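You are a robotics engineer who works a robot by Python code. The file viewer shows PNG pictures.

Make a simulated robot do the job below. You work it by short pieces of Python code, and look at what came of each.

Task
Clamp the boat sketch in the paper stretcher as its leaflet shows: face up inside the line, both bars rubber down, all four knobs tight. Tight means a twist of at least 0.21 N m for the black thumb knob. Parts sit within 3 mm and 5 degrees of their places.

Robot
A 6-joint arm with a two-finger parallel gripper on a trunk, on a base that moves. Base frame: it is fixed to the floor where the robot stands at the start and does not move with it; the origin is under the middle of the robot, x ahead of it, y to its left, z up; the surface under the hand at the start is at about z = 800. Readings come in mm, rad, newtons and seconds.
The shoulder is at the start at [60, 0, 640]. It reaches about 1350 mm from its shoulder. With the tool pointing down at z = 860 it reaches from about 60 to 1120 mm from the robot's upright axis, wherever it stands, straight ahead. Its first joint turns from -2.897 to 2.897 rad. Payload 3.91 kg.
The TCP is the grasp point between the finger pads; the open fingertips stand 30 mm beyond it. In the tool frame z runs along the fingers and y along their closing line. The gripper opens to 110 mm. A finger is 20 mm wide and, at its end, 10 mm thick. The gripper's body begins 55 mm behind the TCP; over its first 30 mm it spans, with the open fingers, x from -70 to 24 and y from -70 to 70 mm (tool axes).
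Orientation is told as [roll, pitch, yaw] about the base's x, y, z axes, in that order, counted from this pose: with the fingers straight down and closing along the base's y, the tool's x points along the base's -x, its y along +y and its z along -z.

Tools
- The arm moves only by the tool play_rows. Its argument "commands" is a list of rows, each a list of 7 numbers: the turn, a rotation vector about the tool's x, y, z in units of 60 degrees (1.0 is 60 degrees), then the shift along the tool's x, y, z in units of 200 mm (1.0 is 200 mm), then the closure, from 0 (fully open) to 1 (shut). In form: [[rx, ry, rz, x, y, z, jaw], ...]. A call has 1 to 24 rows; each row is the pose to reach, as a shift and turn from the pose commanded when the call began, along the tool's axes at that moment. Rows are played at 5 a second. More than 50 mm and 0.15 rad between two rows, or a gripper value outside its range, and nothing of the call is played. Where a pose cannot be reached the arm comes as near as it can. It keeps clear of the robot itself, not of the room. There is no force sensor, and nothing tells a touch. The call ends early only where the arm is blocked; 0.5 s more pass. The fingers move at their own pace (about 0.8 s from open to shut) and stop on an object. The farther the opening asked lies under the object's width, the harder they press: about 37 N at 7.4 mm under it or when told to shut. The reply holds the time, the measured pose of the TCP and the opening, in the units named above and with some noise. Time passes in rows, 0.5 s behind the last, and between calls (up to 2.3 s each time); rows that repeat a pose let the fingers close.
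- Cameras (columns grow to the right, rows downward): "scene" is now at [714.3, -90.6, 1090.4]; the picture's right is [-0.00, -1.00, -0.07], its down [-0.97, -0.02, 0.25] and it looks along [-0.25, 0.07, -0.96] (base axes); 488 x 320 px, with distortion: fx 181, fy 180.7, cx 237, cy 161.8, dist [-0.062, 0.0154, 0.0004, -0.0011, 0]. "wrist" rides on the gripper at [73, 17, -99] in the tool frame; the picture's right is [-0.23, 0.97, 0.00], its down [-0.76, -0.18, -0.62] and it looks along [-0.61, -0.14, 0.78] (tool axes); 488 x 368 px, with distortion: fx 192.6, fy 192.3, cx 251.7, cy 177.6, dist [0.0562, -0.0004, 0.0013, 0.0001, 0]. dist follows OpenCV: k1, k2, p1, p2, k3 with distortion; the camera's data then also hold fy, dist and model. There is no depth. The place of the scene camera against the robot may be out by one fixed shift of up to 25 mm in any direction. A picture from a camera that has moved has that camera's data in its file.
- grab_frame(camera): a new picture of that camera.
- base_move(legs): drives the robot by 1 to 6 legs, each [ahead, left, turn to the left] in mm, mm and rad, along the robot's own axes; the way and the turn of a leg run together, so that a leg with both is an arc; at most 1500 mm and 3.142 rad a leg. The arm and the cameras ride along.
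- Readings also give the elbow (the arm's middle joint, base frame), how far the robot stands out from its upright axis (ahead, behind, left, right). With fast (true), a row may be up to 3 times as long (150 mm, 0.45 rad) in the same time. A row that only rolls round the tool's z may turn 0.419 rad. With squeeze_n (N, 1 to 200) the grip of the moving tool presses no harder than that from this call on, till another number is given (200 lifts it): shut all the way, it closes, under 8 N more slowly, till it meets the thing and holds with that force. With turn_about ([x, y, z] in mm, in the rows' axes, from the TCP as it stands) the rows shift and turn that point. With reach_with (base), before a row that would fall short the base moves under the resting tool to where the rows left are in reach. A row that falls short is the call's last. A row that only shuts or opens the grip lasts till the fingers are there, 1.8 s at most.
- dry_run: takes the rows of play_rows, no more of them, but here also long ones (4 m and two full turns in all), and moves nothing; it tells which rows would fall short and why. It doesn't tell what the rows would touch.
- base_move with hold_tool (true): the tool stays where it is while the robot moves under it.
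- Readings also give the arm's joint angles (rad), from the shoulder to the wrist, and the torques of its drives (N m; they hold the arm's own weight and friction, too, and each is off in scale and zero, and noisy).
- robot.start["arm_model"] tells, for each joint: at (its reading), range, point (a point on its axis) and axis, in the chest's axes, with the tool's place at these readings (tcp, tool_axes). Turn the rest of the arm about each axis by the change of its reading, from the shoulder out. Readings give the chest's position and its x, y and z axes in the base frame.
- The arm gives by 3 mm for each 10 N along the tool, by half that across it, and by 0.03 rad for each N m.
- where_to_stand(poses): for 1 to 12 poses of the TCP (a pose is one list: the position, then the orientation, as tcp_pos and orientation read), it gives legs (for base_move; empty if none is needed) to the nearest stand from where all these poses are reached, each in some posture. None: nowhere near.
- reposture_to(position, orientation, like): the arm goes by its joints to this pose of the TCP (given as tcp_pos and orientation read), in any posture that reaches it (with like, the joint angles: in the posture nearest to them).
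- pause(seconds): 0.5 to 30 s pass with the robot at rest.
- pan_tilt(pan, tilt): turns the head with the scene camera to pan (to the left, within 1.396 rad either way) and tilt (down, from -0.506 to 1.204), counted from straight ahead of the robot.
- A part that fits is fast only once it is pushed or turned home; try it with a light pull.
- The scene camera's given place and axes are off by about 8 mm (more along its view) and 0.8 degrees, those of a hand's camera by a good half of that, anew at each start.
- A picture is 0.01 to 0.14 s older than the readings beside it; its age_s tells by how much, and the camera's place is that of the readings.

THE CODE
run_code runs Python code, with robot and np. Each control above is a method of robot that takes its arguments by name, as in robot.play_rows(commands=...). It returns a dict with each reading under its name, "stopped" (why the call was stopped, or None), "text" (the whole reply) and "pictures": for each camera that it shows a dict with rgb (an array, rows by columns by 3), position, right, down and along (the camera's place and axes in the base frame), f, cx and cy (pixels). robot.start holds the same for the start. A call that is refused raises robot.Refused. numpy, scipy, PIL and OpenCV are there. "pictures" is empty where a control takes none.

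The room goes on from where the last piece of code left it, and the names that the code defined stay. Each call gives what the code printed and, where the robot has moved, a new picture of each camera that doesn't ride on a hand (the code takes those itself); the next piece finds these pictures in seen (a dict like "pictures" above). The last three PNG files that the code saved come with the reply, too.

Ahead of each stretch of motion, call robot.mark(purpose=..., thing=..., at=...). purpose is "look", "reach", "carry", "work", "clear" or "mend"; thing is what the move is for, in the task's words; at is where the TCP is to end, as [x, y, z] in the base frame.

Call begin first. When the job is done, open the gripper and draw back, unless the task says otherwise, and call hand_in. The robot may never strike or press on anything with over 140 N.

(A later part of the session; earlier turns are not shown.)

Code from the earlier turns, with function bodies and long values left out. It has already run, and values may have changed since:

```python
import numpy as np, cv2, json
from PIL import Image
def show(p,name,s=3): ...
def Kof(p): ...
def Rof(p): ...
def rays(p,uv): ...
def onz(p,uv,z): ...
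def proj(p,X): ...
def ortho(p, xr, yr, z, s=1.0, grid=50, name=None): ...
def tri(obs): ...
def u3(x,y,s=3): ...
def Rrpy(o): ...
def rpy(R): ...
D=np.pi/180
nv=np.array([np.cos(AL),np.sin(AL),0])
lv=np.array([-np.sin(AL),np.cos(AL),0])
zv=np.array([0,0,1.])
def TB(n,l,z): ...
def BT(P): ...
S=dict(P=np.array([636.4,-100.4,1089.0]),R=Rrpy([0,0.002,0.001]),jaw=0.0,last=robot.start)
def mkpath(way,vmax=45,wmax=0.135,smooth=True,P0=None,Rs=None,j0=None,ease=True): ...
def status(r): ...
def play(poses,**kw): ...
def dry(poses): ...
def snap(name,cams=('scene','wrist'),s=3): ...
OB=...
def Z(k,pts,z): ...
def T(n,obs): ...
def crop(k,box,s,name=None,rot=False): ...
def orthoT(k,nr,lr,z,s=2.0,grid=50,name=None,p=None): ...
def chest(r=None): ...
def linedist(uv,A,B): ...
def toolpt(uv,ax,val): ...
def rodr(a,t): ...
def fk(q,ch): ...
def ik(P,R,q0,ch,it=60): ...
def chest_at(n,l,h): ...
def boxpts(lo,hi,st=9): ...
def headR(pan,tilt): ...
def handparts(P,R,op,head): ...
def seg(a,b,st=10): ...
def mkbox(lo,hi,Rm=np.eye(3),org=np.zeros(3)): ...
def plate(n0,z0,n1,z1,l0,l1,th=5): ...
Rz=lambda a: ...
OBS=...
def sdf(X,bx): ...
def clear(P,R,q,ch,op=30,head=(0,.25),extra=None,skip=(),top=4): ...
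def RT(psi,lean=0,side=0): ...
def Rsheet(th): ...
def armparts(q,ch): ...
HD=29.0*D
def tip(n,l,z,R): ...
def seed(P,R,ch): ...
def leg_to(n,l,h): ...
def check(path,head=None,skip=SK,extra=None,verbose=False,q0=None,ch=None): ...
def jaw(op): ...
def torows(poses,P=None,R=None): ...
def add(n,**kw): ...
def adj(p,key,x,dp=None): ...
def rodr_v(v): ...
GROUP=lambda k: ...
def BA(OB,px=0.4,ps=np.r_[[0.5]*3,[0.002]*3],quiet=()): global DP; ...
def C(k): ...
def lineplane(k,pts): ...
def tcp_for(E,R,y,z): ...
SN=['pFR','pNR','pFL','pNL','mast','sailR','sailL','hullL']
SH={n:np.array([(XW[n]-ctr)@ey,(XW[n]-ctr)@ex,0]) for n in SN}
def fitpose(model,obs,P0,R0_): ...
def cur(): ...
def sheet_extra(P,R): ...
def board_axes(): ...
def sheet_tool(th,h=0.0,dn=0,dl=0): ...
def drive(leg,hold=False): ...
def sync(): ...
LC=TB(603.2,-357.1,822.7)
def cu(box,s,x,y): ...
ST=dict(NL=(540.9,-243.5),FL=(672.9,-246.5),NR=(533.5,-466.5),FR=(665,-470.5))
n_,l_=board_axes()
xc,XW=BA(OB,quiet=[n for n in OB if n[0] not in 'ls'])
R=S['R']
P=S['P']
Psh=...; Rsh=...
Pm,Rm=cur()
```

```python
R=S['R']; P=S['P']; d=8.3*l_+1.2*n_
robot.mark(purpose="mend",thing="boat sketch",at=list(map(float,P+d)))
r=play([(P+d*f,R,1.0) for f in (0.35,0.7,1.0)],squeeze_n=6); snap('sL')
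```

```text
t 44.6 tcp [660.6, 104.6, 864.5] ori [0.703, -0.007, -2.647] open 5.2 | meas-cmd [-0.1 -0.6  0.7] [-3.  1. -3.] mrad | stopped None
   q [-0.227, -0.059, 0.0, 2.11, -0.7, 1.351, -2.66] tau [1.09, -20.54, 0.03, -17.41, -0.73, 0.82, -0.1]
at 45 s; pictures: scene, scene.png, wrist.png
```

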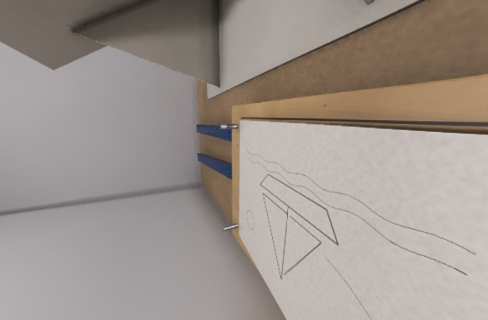

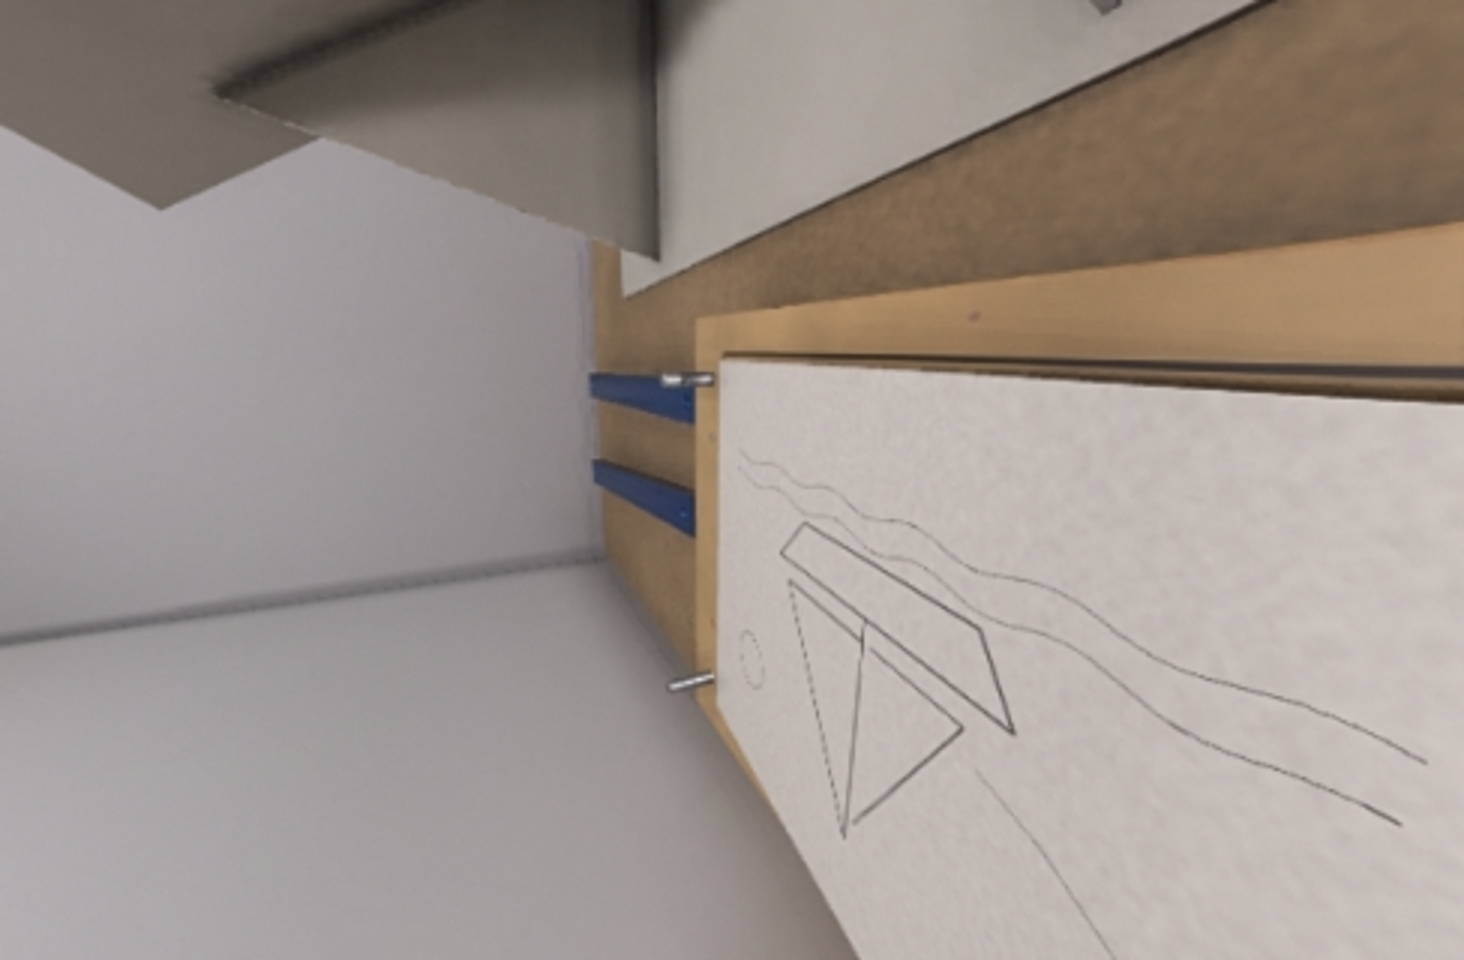

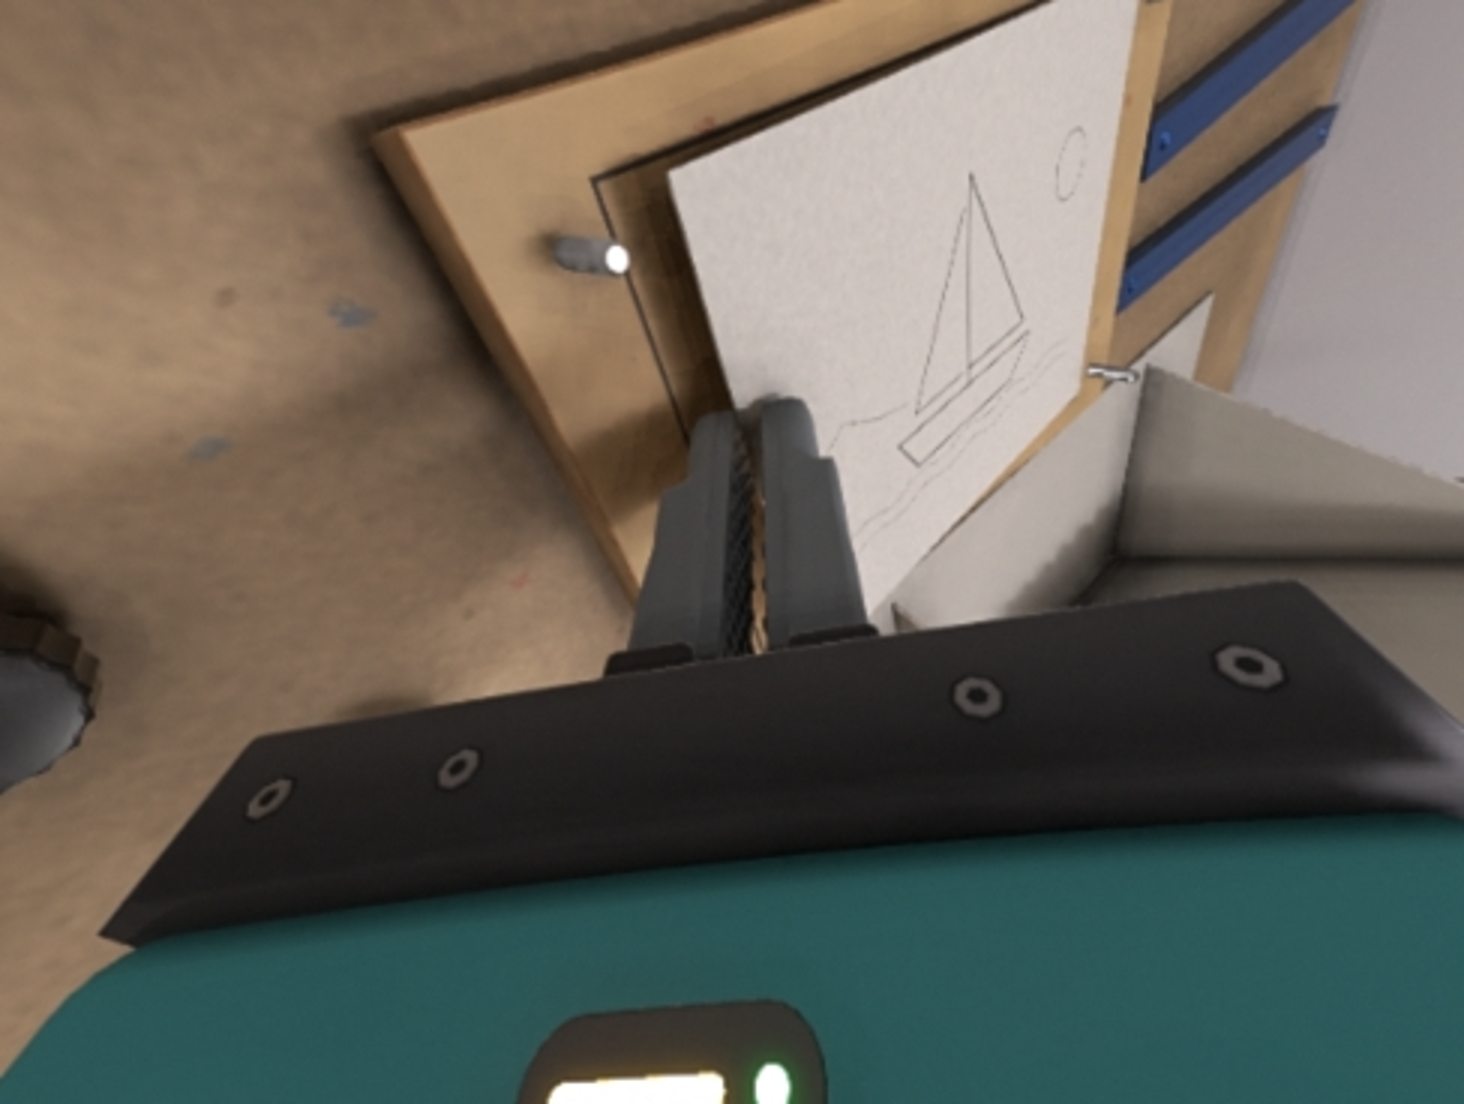

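```python
Psh,Rsh=fitpose(SH,[('sL_s','pNR',(720,360)),('sL_s','pFR',(716,704)),('sL_s','mast',(845,838)),('sL_s','sailR',(790,580)),('sL_s','sailL',(963,729)),('sL_s','hullL',(1014,735)),('sL_w','pFL',(668,172)),('sL_w','mast',(970,174)),('sL_w','sailR',(1023,323)),('sL_w','sailL',(916,415)),('sL_w','hullL',(898,449))],LC+[0,0,10],np.c_[n_,l_,zv])
for n in SN[:4]: print(n,BT(Psh+Rsh@SH[n]))
print('centre',BT(Psh),'yaw',np.degrees(np.arctan2(Rsh[:,0]@lv,Rsh[:,0]@nv)))
print('line FL',Z('sL_w',[(594,179)],822.3),'board NR',Z('sL_s',[(696,319)],822.7),'line NR',Z('sL_s',[(724,354),(1000,359),(1460,372)],822.3))
a=crop('sL_s',(215,100,275,250),7); b=crop('sL_w',(180,0,400,150),4)
W=Image.new('RGB',(1300,1050)); W.paste(a,(0,0)); W.paste(b,(420,0)); W.save('a.png')
```

```text
resid [[ 0.3  0.4 -1.1 -0.4 -0.4 -0.1 -0.6 -0.1 -0.7 -0.3  0.1]
 [-0.8  0.4  0.2 -0.6 -0.1  0.   0.1 -0.3 -0.5  0.3  0. ]]
pFR [ 674.6 -462.3  823.1]
pNR [ 525.7 -457.7  822.7]
pFL [ 680.3 -262.   843.1]
pNL [ 531.1 -256.9  842.7]
centre [ 602.9 -359.8  832.9] yaw -1.6122090880364524
line FL [[ 681.  -258.7  822.3]] board NR [[ 509.8 -481.4  822.7]] line NR [[ 524.4 -455.7  822.3]
 [ 527.8 -338.9  822.3]
 [ 529.6 -286.8  822.3]]
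at 45 s; pictures: a.png
```

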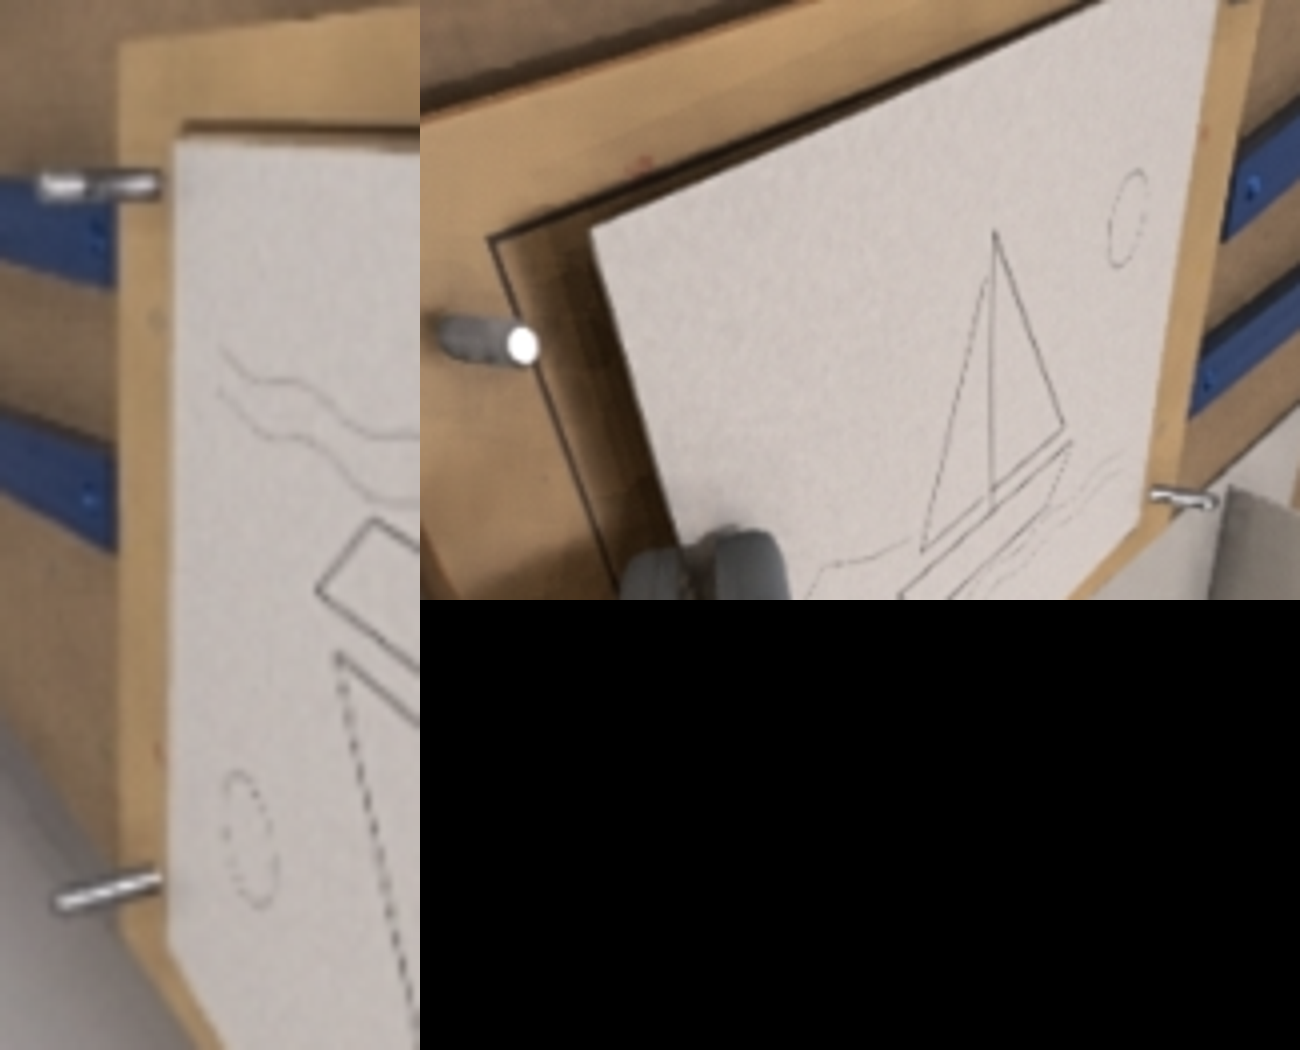

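```python
R=S['R']; P=S['P']; P1=P+2.4*l_-6*zv
robot.mark(purpose="carry",thing="boat sketch",at=list(map(float,P1)))
r=play([(P+1.4*l_-3*zv,R,1.0),(P1,R,1.0),(P1,R,1.0)],squeeze_n=6)
P2=P1+10*l_+45*zv
robot.mark(purpose="clear",thing="boat sketch",at=list(map(float,P2)))
r=play([(P1,R,jaw(15)),(P1+7*l_,R,jaw(15)),(P1+11*l_+10*zv,R,jaw(20)),(P2,R,jaw(30))],squeeze_n=6); snap('sM')
```

```text
t 45.4 tcp [658.9, 106.8, 857.8] ori [0.703, -0.007, -2.647] open 5.2 | meas-cmd [-0.7 -0.5 -0. ] [-3.  1. -3.] mrad | stopped None
   q [-0.232, -0.054, 0.0, 2.119, -0.7, 1.344, -2.649] tau [0.93, -20.7, -0.04, -17.25, -0.69, 0.84, -0.13]
t 47.0 tcp [653.6, 113.5, 902.6] ori [0.701, -0.008, -2.647] open 30.2 | meas-cmd [-1.1 -2.6 -0.2] [-1.  3. -3.] mrad | stopped None
   q [-0.25, -0.082, 0.0, 2.058, -0.679, 1.422, -2.693] tau [1.46, -20.39, -0.44, -18.52, -1.08, 0.95, -0.03]
at 47 s; pictures: scene, scene.png, wrist.png
```

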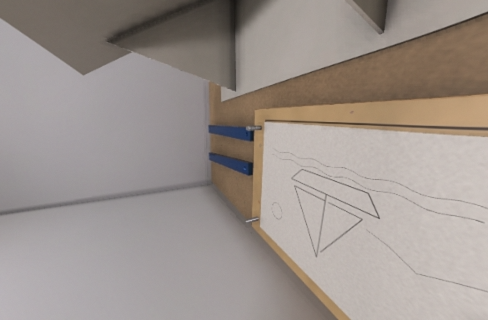

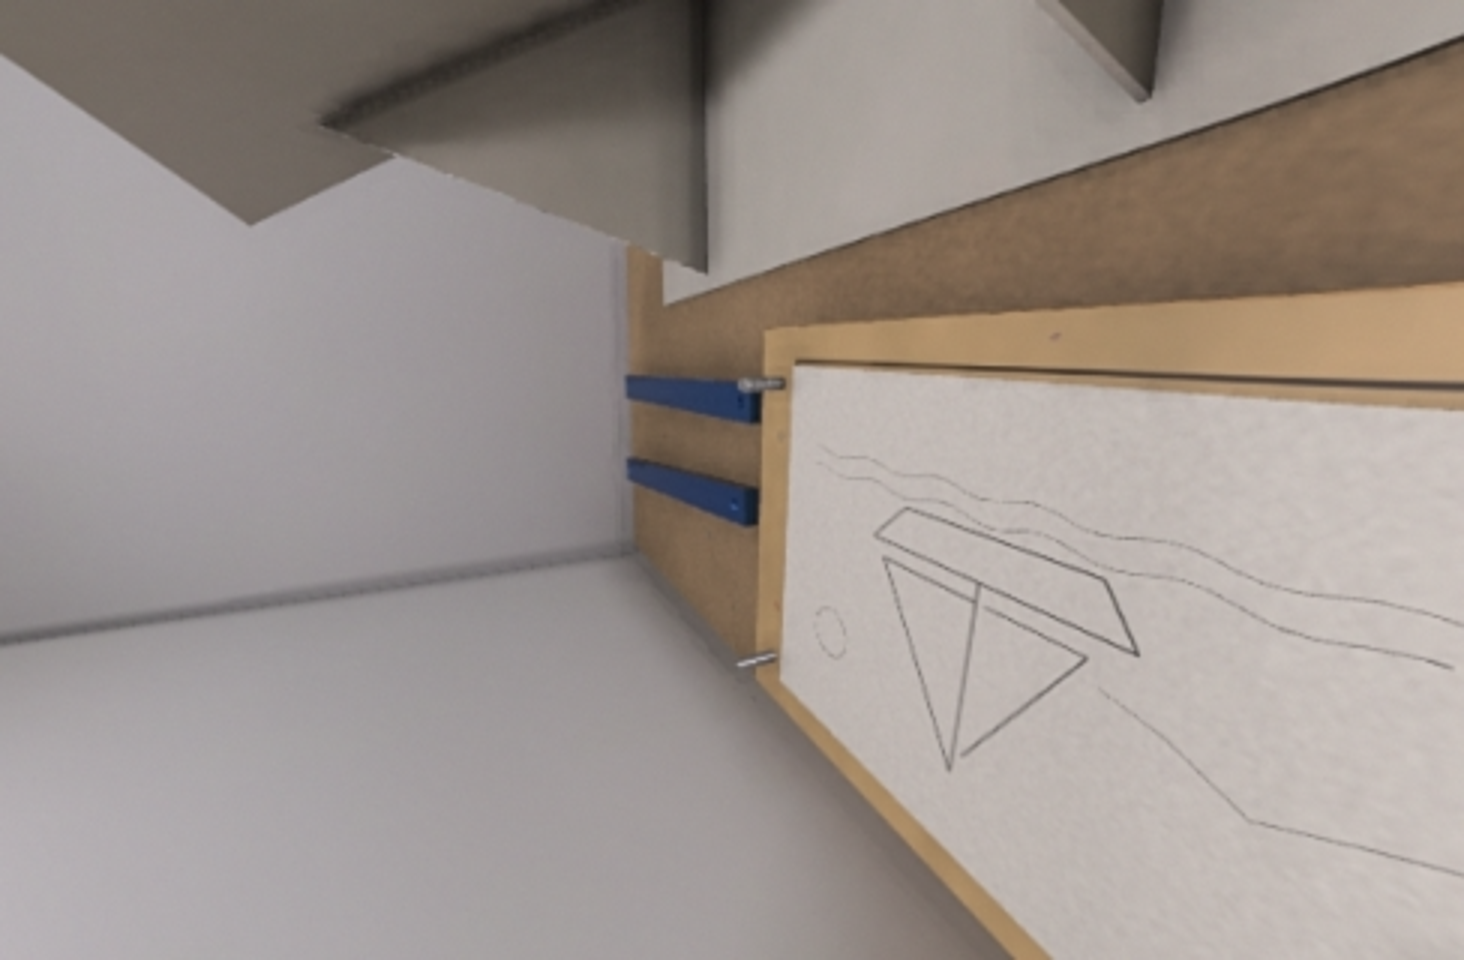

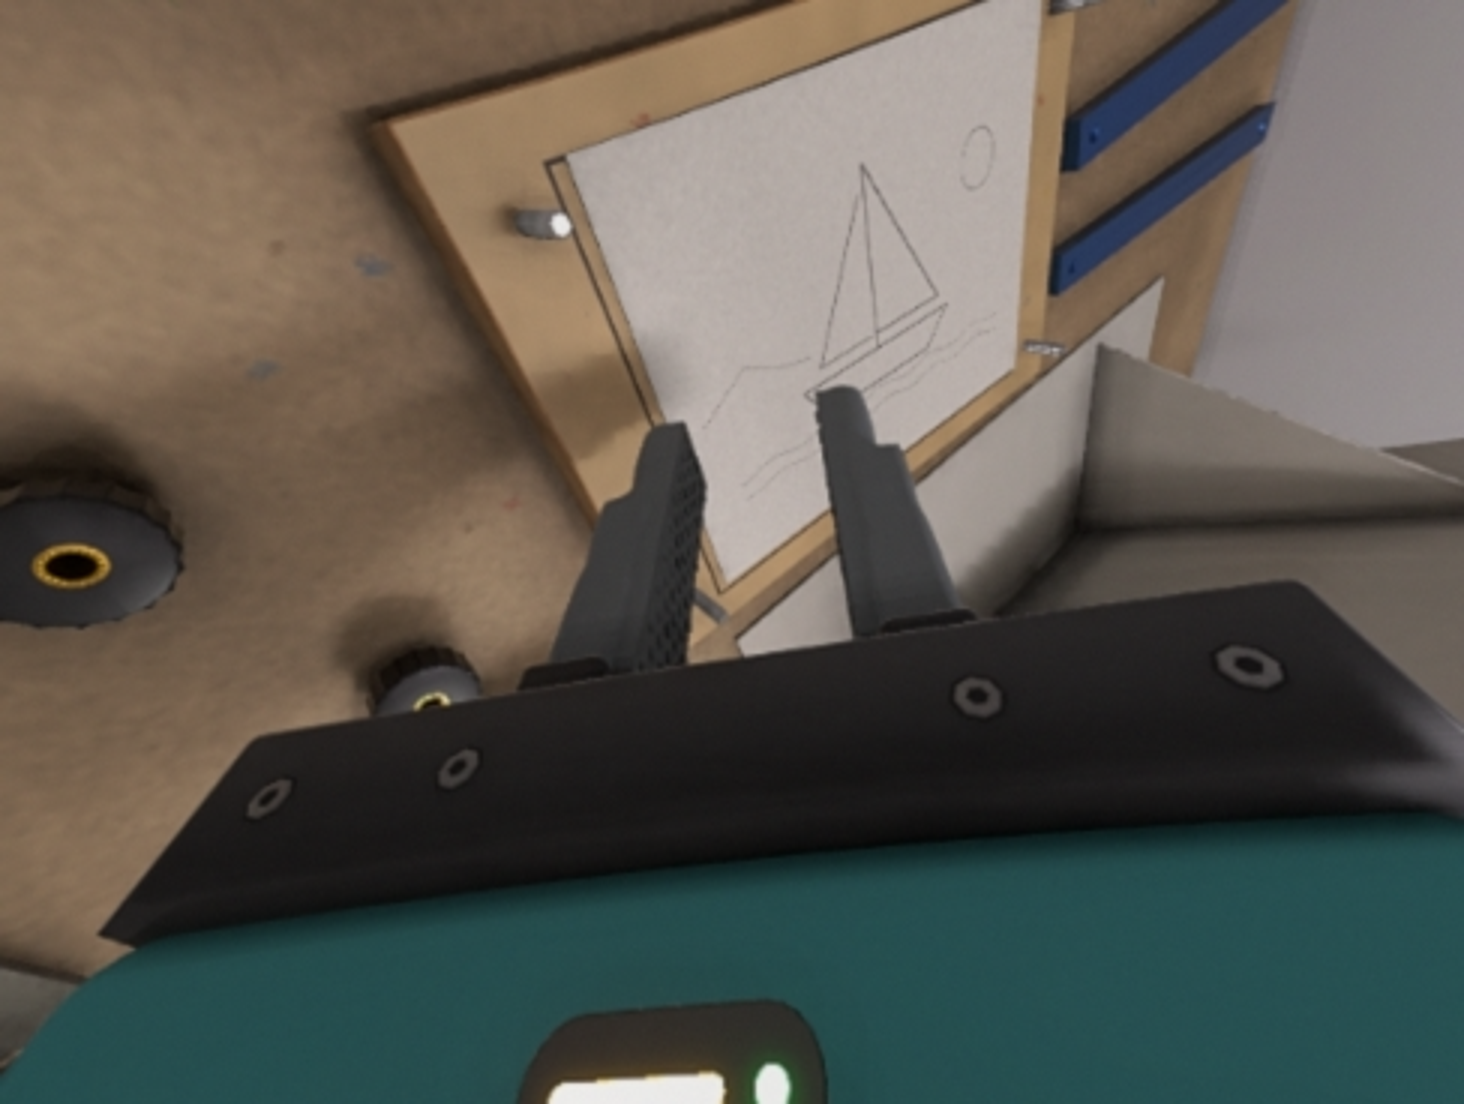

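```python
a=crop('sM_w',(170,40,210,80),16); b=crop('sM_w',(220,170,260,210),16); c=crop('sM_s',(250,105,290,145),12); d=crop('sM_s',(245,205,285,245),12)
W=Image.new('RGB',(1280,1120)); W.paste(a,(0,0)); W.paste(b,(640,0)); W.paste(c,(0,640)); W.paste(d,(640,640)); W.save('a.png')
Psh,Rsh=fitpose(SH,[('sM_s','pNR',(796,365)),('sM_s','pFR',(780,681)),('sM_s','mast',(949,771)),('sM_s','sailR',(885,558)),('sM_s','sailL',(1087,659)),('sM_s','hullL',(1139,655)),('sM_w','pFL',(568,156)),('sM_w','pNL',(728,584)),('sM_w','mast',(863,164)),('sM_w','sailR',(938,295)),('sM_w','sailL',(822,367)),('sM_w','pNR',(1015,368))],LC,np.c_[n_,l_,zv])
for n in SN[:4]: print(n,BT(Psh+Rsh@SH[n]))
print('centre',BT(Psh),'yaw',np.degrees(np.arctan2(Rsh[:,0]@lv,Rsh[:,0]@nv)))
print('line FL, NL',Z('sM_w',[(546,164),(722,593)],822.3),'sheet FL,NL',Z('sM_w',[(568,156),(728,584)],823.2),'near line',Z('sM_s',[(797,361),(1100,371),(1460,384)],822.3),'near edge',Z('sM_s',[(796,365),(1100,386),(1460,410)],823.2))
orthoT('sM_w',(500,710),(-500,-215),822.8,5,0,'b.png');
```

```text
resid [[-0.2 -0.3 -0.8 -0.2 -0.7 -0.7 -1.2 -0.9 -0.1 -0.6 -0.4 -0.8]
 [ 0.4 -0.3 -0.1 -0.3 -0.5 -0.1 -0.1  1.2 -0.2  0.2  0.6 -0.5]]
pFR [ 675.5 -459.6  823.4]
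pNR [ 526.6 -454.2  821.9]
pFL [ 682.5 -258.3  824.5]
pNL [ 533.3 -252.4  822.9]
centre [ 604.5 -356.1  823.2] yaw -1.9370632203503297
line FL, NL [[ 682.1 -254.1  822.3]
 [ 531.4 -250.5  822.3]] sheet FL,NL [[ 682.1 -259.7  823.2]
 [ 534.2 -254.1  823.2]] near line [[ 524.5 -452.4  822.3]
 [ 528.  -330.3  822.3]
 [ 529.5 -280.9  822.3]] near edge [[ 526.2 -451.7  823.2]
 [ 531.2 -329.4  823.2]
 [ 533.  -280.1  823.2]]
at 47 s; pictures: a.png, b.png
```

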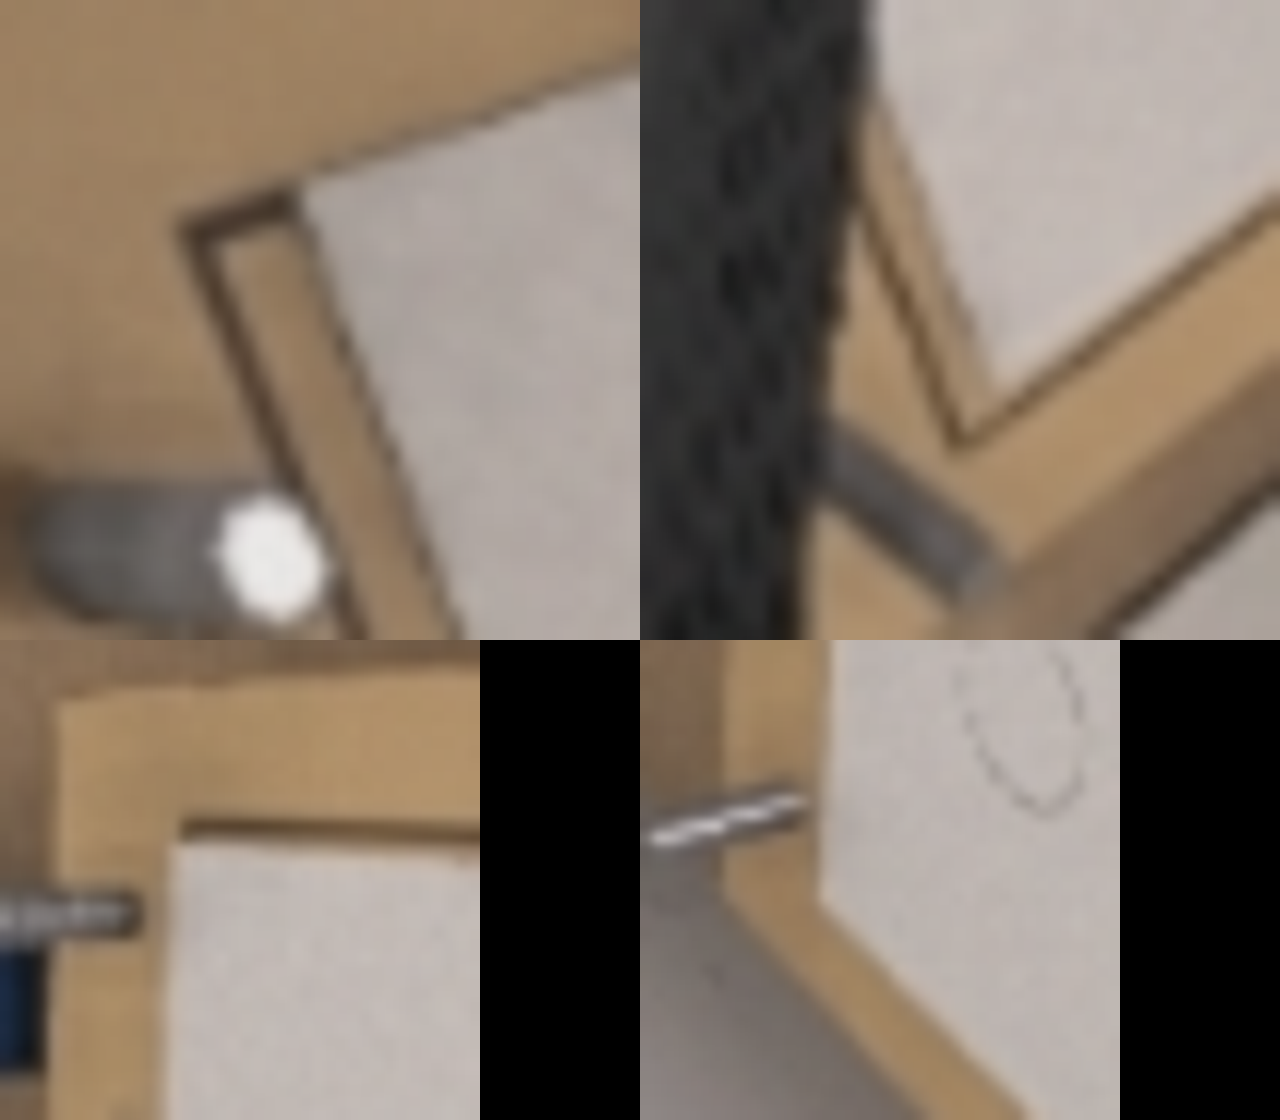

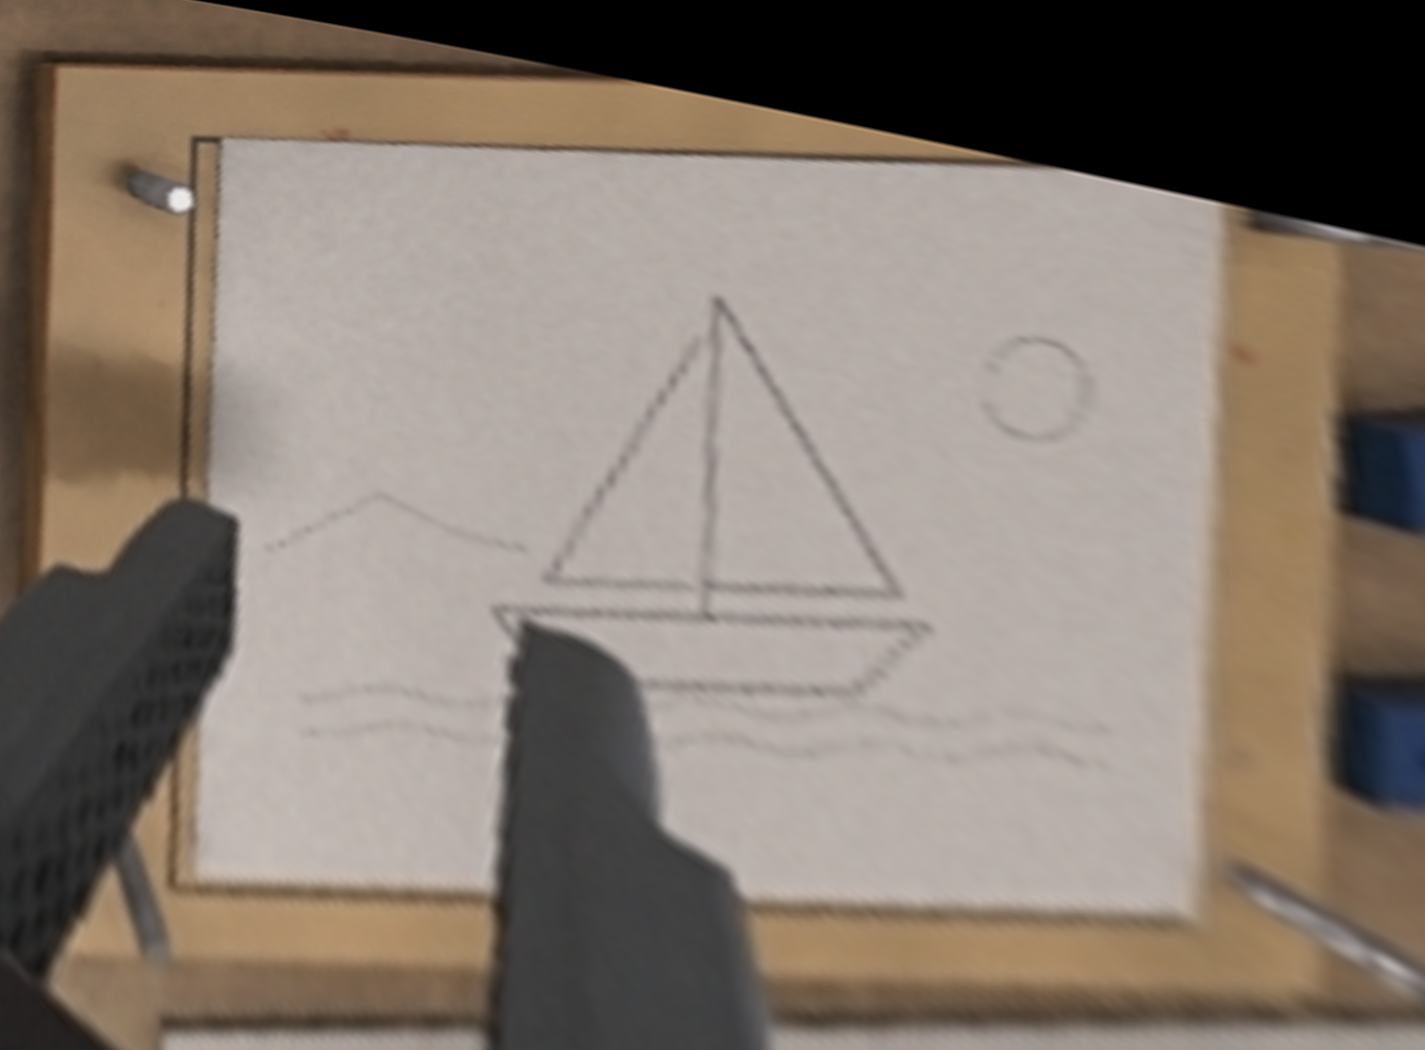

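```python
def chk(k,d):
    for n,uv in d.items():
        X=XW[n]; print(k,n,Z(k,[uv],X[2])[0]-BT(X),'px',np.array(u3(*uv))-proj(C(k),X)[0])
chk('sM_w',dict(k1=(70,565),k2=(431,704),h1=(1071,268),h3=(1094,134),ribfoot=(1099,343),lFL=(546,164),lNL=(722,593),sFL=(561,224),bFL=(387,122)))
chk('sM_s',dict(ribfoot=(707,273),LTR=(251,225),h1=(741,403),h3=(734,503),bNR=(764,331),bFR=(755,677)))
for k,uv in dict(sH_w=(5,365),sJ_w=(287,333),sK_w=(313,323),sL_w=(350,313),sM_w=(371,264)).items(): print(k,'table spot',Z(k,[uv],799.5))
for k,uv in dict(sH_w=(171,279),sJ_w=(539,196),sK_w=(561,186),sL_w=(594,179),sM_w=(546,164)).items(): print(k,'lFL',Z(k,[uv],822.3))
```

```text
sM_w k1 [ 1.1 -1.4  0. ] px [ 1.1 -2.8]
sM_w k2 [ 2.5 -1.8  0. ] px [ 0.3 -2.9]
sM_w h1 [0.7 1.1 0. ] px [-0.3 -0.2]
sM_w h3 [ 1.3 -0.   0. ] px [ 0.1 -1.1]
sM_w ribfoot [3. 1. 0.] px [-0.1 -1.1]
sM_w lFL [1.3 3.9 0. ] px [-5.6 -0.3]
sM_w lNL [0.7 3.  0. ] px [-2.   1.1]
sM_w sFL [1.  3.4 0. ] px [-5.   0.2]
sM_w bFL [1.1 3.8 0. ] px [-7.3 -0.4]
sM_s ribfoot [0.6 0.8 0. ] px [0.2 0.3]
sM_s LTR [ 0.2 -2.7  0. ] px [0.6 0.5]
sM_s h1 [0.5 0.8 0. ] px [0.2 0.3]
sM_s h3 [-0.7 -1.3  0. ] px [-0.3 -0.5]
sM_s bNR [1.1 4.3 0. ] px [1.5 0.6]
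sM_s bFR [-0.1  4.3  0. ] px [1.3 1.3]
sH_w table spot [[ 672.4 -210.1  799.5]]
sJ_w table spot [[ 673.1 -210.6  799.5]]
sK_w table spot [[ 672.  -209.5  799.5]]
sL_w table spot [[ 673.1 -210.1  799.5]]
sM_w table spot [[ 674.3 -210.9  799.5]]
sH_w lFL [[ 680.6 -257.9  822.3]]
sJ_w lFL [[ 680.9 -258.   822.3]]
sK_w lFL [[ 680.3 -258.6  822.3]]
sL_w lFL [[ 681.  -258.7  822.3]]
sM_w lFL [[ 682.1 -254.1  822.3]]
at 47 s; pictures: none, as the robot has not moved
```

```python
np.set_printoptions(precision=2,suppress=True,linewidth=200)
OBS['board']=mkbox([-89.5,-129.5,800],[89.5,129.5,823.5],Rz(-1.7*D),[603,-353,0])
for k,(a,b) in ST.items(): OBS['s'+k]=mkbox([a-3,b+1,822],[a+3,b+7,842])
OBS['barN']=mkbox([535,-766,800],[556,-517,809]); OBS['barF']=mkbox([-10,-124,800],[10,124,809],Rz(4.1*D),[614.5,-647.6,0])
Rb=RT(-91.7)
pr=mkpath([(TB(600,-275,950),RT(160,0,-18),jaw(35)),(TB(592,-310,965),RT(120),jaw(40))])
P=TB(592,-318,965)
pr+= [(pr[-1][0]+(P-pr[-1][0])*f,RT(120-211.7*f),jaw(40+10*f)) for f in np.linspace(0,1,11)[1:]]
Q=check(pr,skip=[]); print(np.array(torows(pr))[:,:3].round(2)[-12:]); dry(pr);
```

```text
rows 20 worst [((19, 14), ('head', 'wall')), ((23, 0), ('wcam', 'wall')), ((36, 6), ('head', 'leaf1')), ((43, 0), ('wrist', 'leaf2')), ((45, 14), ('wcam', 'leaf1')), ((55, 0), ('finger', 'board')), ((57, 0), ('finger', 'sFL'))] q end [ 0.19 -0.18  1.94  0.    1.38  1.38]
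[[ 0.57 -0.3   0.82]
 [ 0.61 -0.33  0.93]
 [ 0.56 -0.46  1.26]
 [ 0.49 -0.58  1.6 ]
 [ 0.4  -0.7   1.93]
 [ 0.28 -0.82  2.25]
 [ 0.14 -0.94  2.58]
 [-0.04 -1.06  2.89]
 [-0.26 -1.17  3.19]
 [-0.55 -1.27  3.47]
 [-0.92 -1.37  3.72]
 [-1.41 -1.44  3.89]]
every row is in reach
at 47 s; pictures: scene
```

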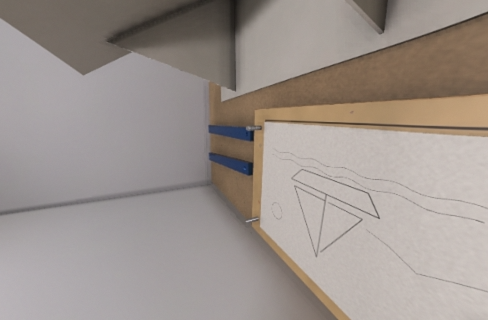

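```python
P=TB(590,-318,965)
pr=mkpath([(TB(600,-278,950),RT(160,0,-18),jaw(35)),(P,RT(135),jaw(40))])
roll=[(P,RT(135-226.7*f),jaw(40+10*f)) for f in np.linspace(0,1,11)[1:]]
check(pr+roll,skip=[])
robot.mark(purpose="reach",thing="boat sketch",at=list(map(float,TB(603,-320,853))))
r=play(pr,squeeze_n=200); print(r['stands out'])
r=play(roll); print(r['stands out'])
r=drive(leg_to(66,-8,HD-0.1*D),hold=True)
r=robot.pan_tilt(pan=0.0,tilt=-0.1); S['last']=r; print(r['stands out'],r['head pan, tilt'])
snap('bA')
```

```text
rows 18 worst [((22, 12), ('head', 'wall')), ((23, 0), ('wcam', 'wall')), ((29, 7), ('head', 'leaf1')), ((42, 12), ('wcam', 'leaf1')), ((44, 0), ('wrist', 'leaf2')), ((56, 0), ('finger', 'board')), ((57, 0), ('finger', 'sFL'))] q end [ 0.19 -0.18  1.95  0.    1.38  1.38]
t 49.1 tcp [671.2, 25.5, 965.0] ori [0.004, -0.001, 2.886] open 40.1 | meas-cmd [ 1.5 -1.1  0. ] [-4.  2. -4.] mrad | stopped None
   q [0.185, -0.185, 0.0, 1.948, -0.002, 1.379, -2.569] tau [1.08, -14.86, -0.26, -18.94, -0.13, 0.45, -0.22]
[599.0, 305.0, 305.0, 305.0]
t 51.9 tcp [671.2, 26.1, 965.7] ori [0.002, 0.001, -1.068] open 49.8 | meas-cmd [ 1.5 -0.5  0.7] [ 2. -1. -2.] mrad | stopped None
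   q [0.188, -0.188, 0.0, 1.95, 0.002, 1.375, 1.382] tau [1.81, -14.58, 0.02, -19.59, -0.27, 0.34, -0.11]
[605.0, 305.0, 305.0, 305.0]
t 56.6 tcp [669.6, 26.7, 965.4] ori [0.003, 0.002, -1.066] open 49.8 | meas-cmd [-0.1  0.1  0.4] [ 3. -2.  0.] mrad | stopped None
   q [0.56, -0.063, 0.0, 1.831, 0.005, 1.372, 1.009] tau [1.24, -23.32, -0.02, -19.4, -0.29, 0.16, -0.01]
base [67.75 -9.4   0.  ] 29.048960213132737 [603.0, 305.0, 305.0, 414.0]
[595.0, 305.0, 305.0, 430.0] [-0.002, -0.098]
at 58 s; pictures: scene, scene.png, wrist.png
```

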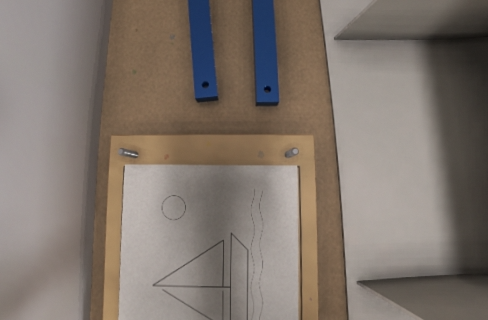

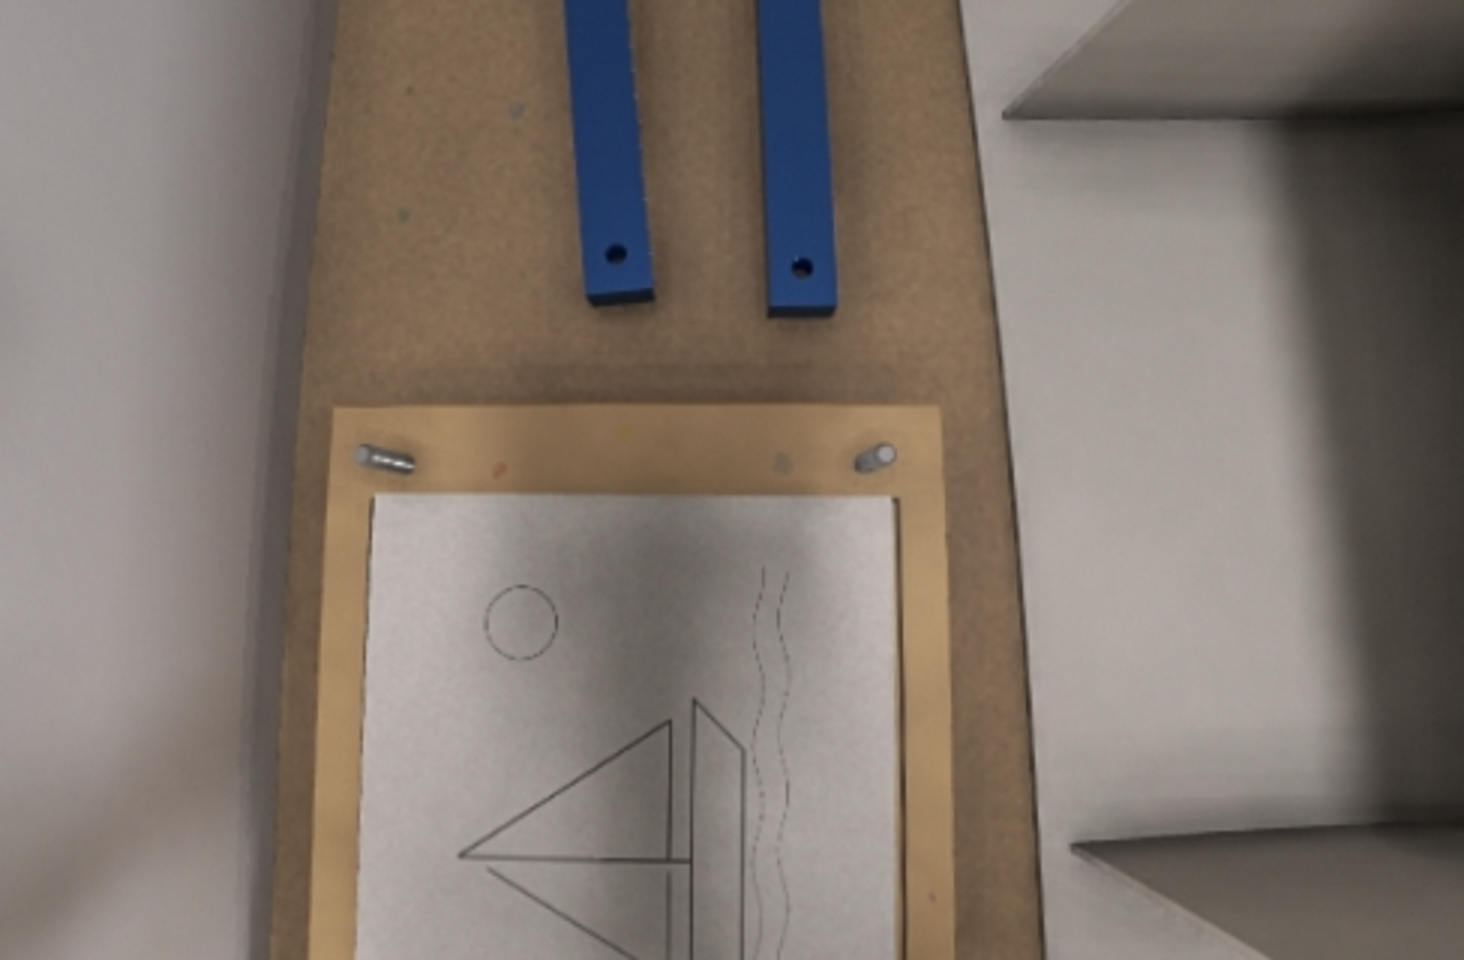

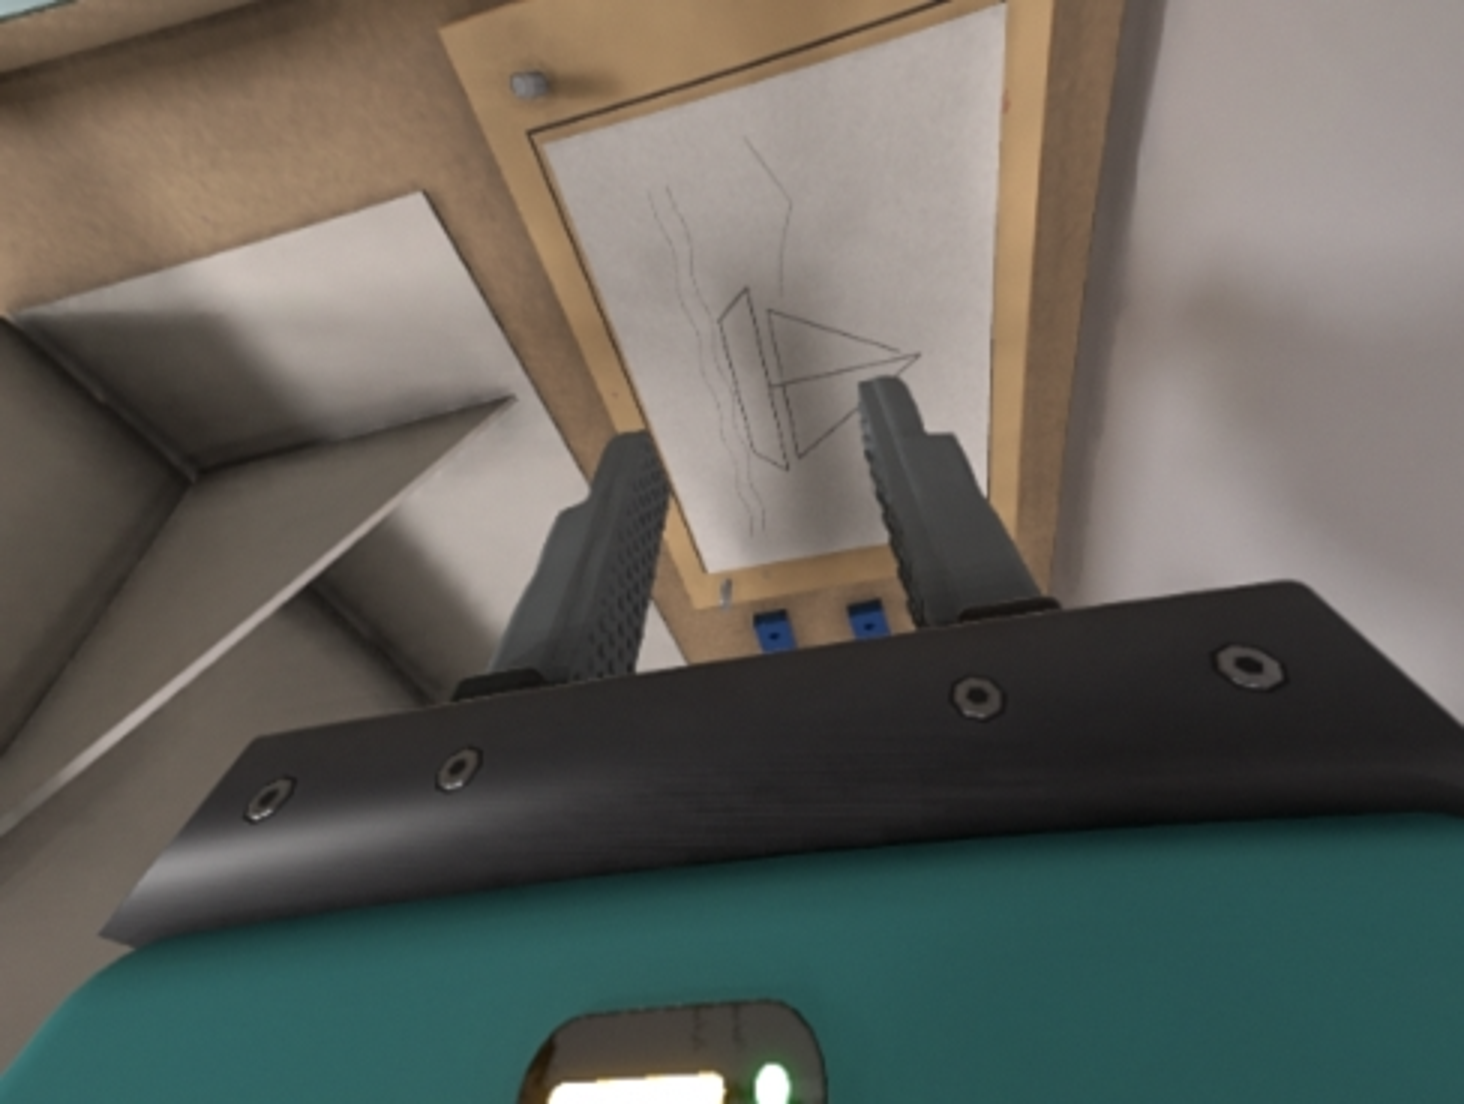

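```python
np.set_printoptions(precision=1,suppress=True,linewidth=200)
add('h1',bA_s=(802,267),bA_w=(774,635),sM_w=(1071,268),sM_s=(741,403)); add('h3',bA_s=(616,254),bA_w=(869,626),sM_w=(1094,134),sM_s=(734,503)); add('ribfoot',bA_s=(1003,117),sM_s=(707,273),sM_w=(1099,343))
add('ribL',bA_s=(1071,848),bA_w=(514,397),sF_s=(972,344),sF_w=(855,308),sM_s=(1147,101)); add('k1',sM_w=(70,565)); add('LTR',sM_s=(251,225))
add('2mast',bA_s=(459,856),bA_w=(920,354),sM_s=(949,771),sM_w=(863,164)); add('2sailR',bA_s=(671,720),bA_w=(799,456),sM_s=(885,558),sM_w=(938,295)); add('2sailL',bA_w=(769,310),sM_s=(1087,659),sM_w=(822,367)); add('2hullL',bA_w=(747,287),sM_s=(1139,655))
add('2hullR',bA_s=(695,699),bA_w=(788,469),sM_s=(874,535),sM_w=(947,305))
add('2pNR',bA_s=(892,497),bA_w=(709,573),sM_s=(796,365),sM_w=(1015,368)); add('2pFR',bA_s=(375,494),sM_s=(780,681)); add('2pNL',bA_w=(543,146),sM_w=(728,584)); add('2pFL',bA_w=(1004,3),sM_w=(568,156))
add('2lNL',bA_w=(529,131),sM_w=(722,593)); add('2bNR',bA_s=(939,406),sM_s=(764,331),bA_w=(696,610)); add('2bFR',bA_s=(334,407),sM_s=(755,677))
add('2sNR',bA_s=(886,454),bA_w=(726,602),sM_s=(741,385),sM_w=(1061,350)); add('2sFR',bA_s=(363,454),sM_s=(739,665)); add('2sNL',bA_w=(524,85),sM_w=(722,616))
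xc,XW=BA(OB,quiet=[n for n in OB if n[0] not in '2hr'])
a=crop('bA_s',(105,125,165,185),10); b=crop('bA_s',(265,125,325,185),10); c=crop('bA_w',(140,0,200,60),10); d=crop('bA_s',(185,65,285,110),6)
W=Image.new('RGB',(1200,1200)); W.paste(a,(0,0)); W.paste(b,(600,0)); W.paste(c,(0,600)); W.paste(d,(600,600)); W.save('a.png')
```

```text
cost 163.0 w [-3.3 -2.3  4.8] [ 8.1  1.1 -3. ] s [ -3.7   1.6 -14.6] [ 5.2 -3.4 -0.5] tool [-0.6  0.2 -0.5] base [ -7.3 -10.8 -11.3]
  pose bA [-0.   0.   0.4] [-1.  -0.4 -0.4]
  pose l [ 0.2  0.1 -0. ] [-0.   2.8  0.3]
  pose p [-0.1  0.1 -0.1] [-0.1  0.2  0.7]
  pose sA [ 0.2 -0.1  0.2] [ 0.8 -0.2 -0.3]
  pose sB [-0.1 -0.  -0.1] [ 0.9 -0.4  0.9]
  pose sF [-0.2  0.2 -0.1] [ 0.   0.1 -0.7]
  pose sG [ 0.1 -0.2  1.7] [ 3.2  0.7 -1.1]
  pose sH [ 0.7 -0.4 -0.4] [-0.7 -1.9 -0.5]
  pose sJ [ 0.1 -0.1 -1. ] [-1.6 -1.8 -0.4]
  pose sM [-0.9  0.5  0.2] [-0.5  0.8  0.1]
h1 [ 545.7 -528.7  809.6] {'bA_s': np.float64(0.9), 'sH_w': np.float64(0.7), 'sJ_w': np.float64(1.0)}
h2 [ 543.8 -752.5  809.5] {}
h3 [ 606.2 -535.2  809.9] {'sH_w': np.float64(0.8), 'sM_s': np.float64(0.8)}
h4 [ 622.5 -758.4  809.2] {'p0_w': np.float64(0.9)}
ribfoot [ 466.8 -591.1  801.6] {'p2_s': np.float64(0.9), 'sF_s': np.float64(0.8), 'sF_w': np.float64(0.8)}
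hullL [370.8 118.3 820.7] {}
ribL [ 464.8 -338.4  800.5] {}
2mast [ 650.2 -356.7  823.9] {}
2sailR [ 590.8 -392.6  823.5] {}
2sailL [ 593.7 -322.5  823.5] {}
2hullL [ 587.9 -312.5  822.3] {}
2hullR [ 584.  -398.2  823.9] {}
2pNR [ 525.7 -452.6  823.2] {}
2pFR [ 674.9 -458.   823.7] {}
2pNL [ 534.  -252.   824.3] {}
2pFL [ 681.7 -257.   825.5] {}
2lNL [ 531.9 -247.4  824.8] {'sM_w': np.float64(0.8)}
2bNR [ 510.1 -478.9  823.2] {}
2bFR [ 688.4 -484.4  823.1] {}
2sNR [ 533.5 -462.3  842.6] {'bA_w': np.float64(1.7)}
2sFR [ 666.8 -466.7  841.7] {}
2sNL [ 541.7 -237.4  842.7] {}
at 58 s; pictures: a.png
```

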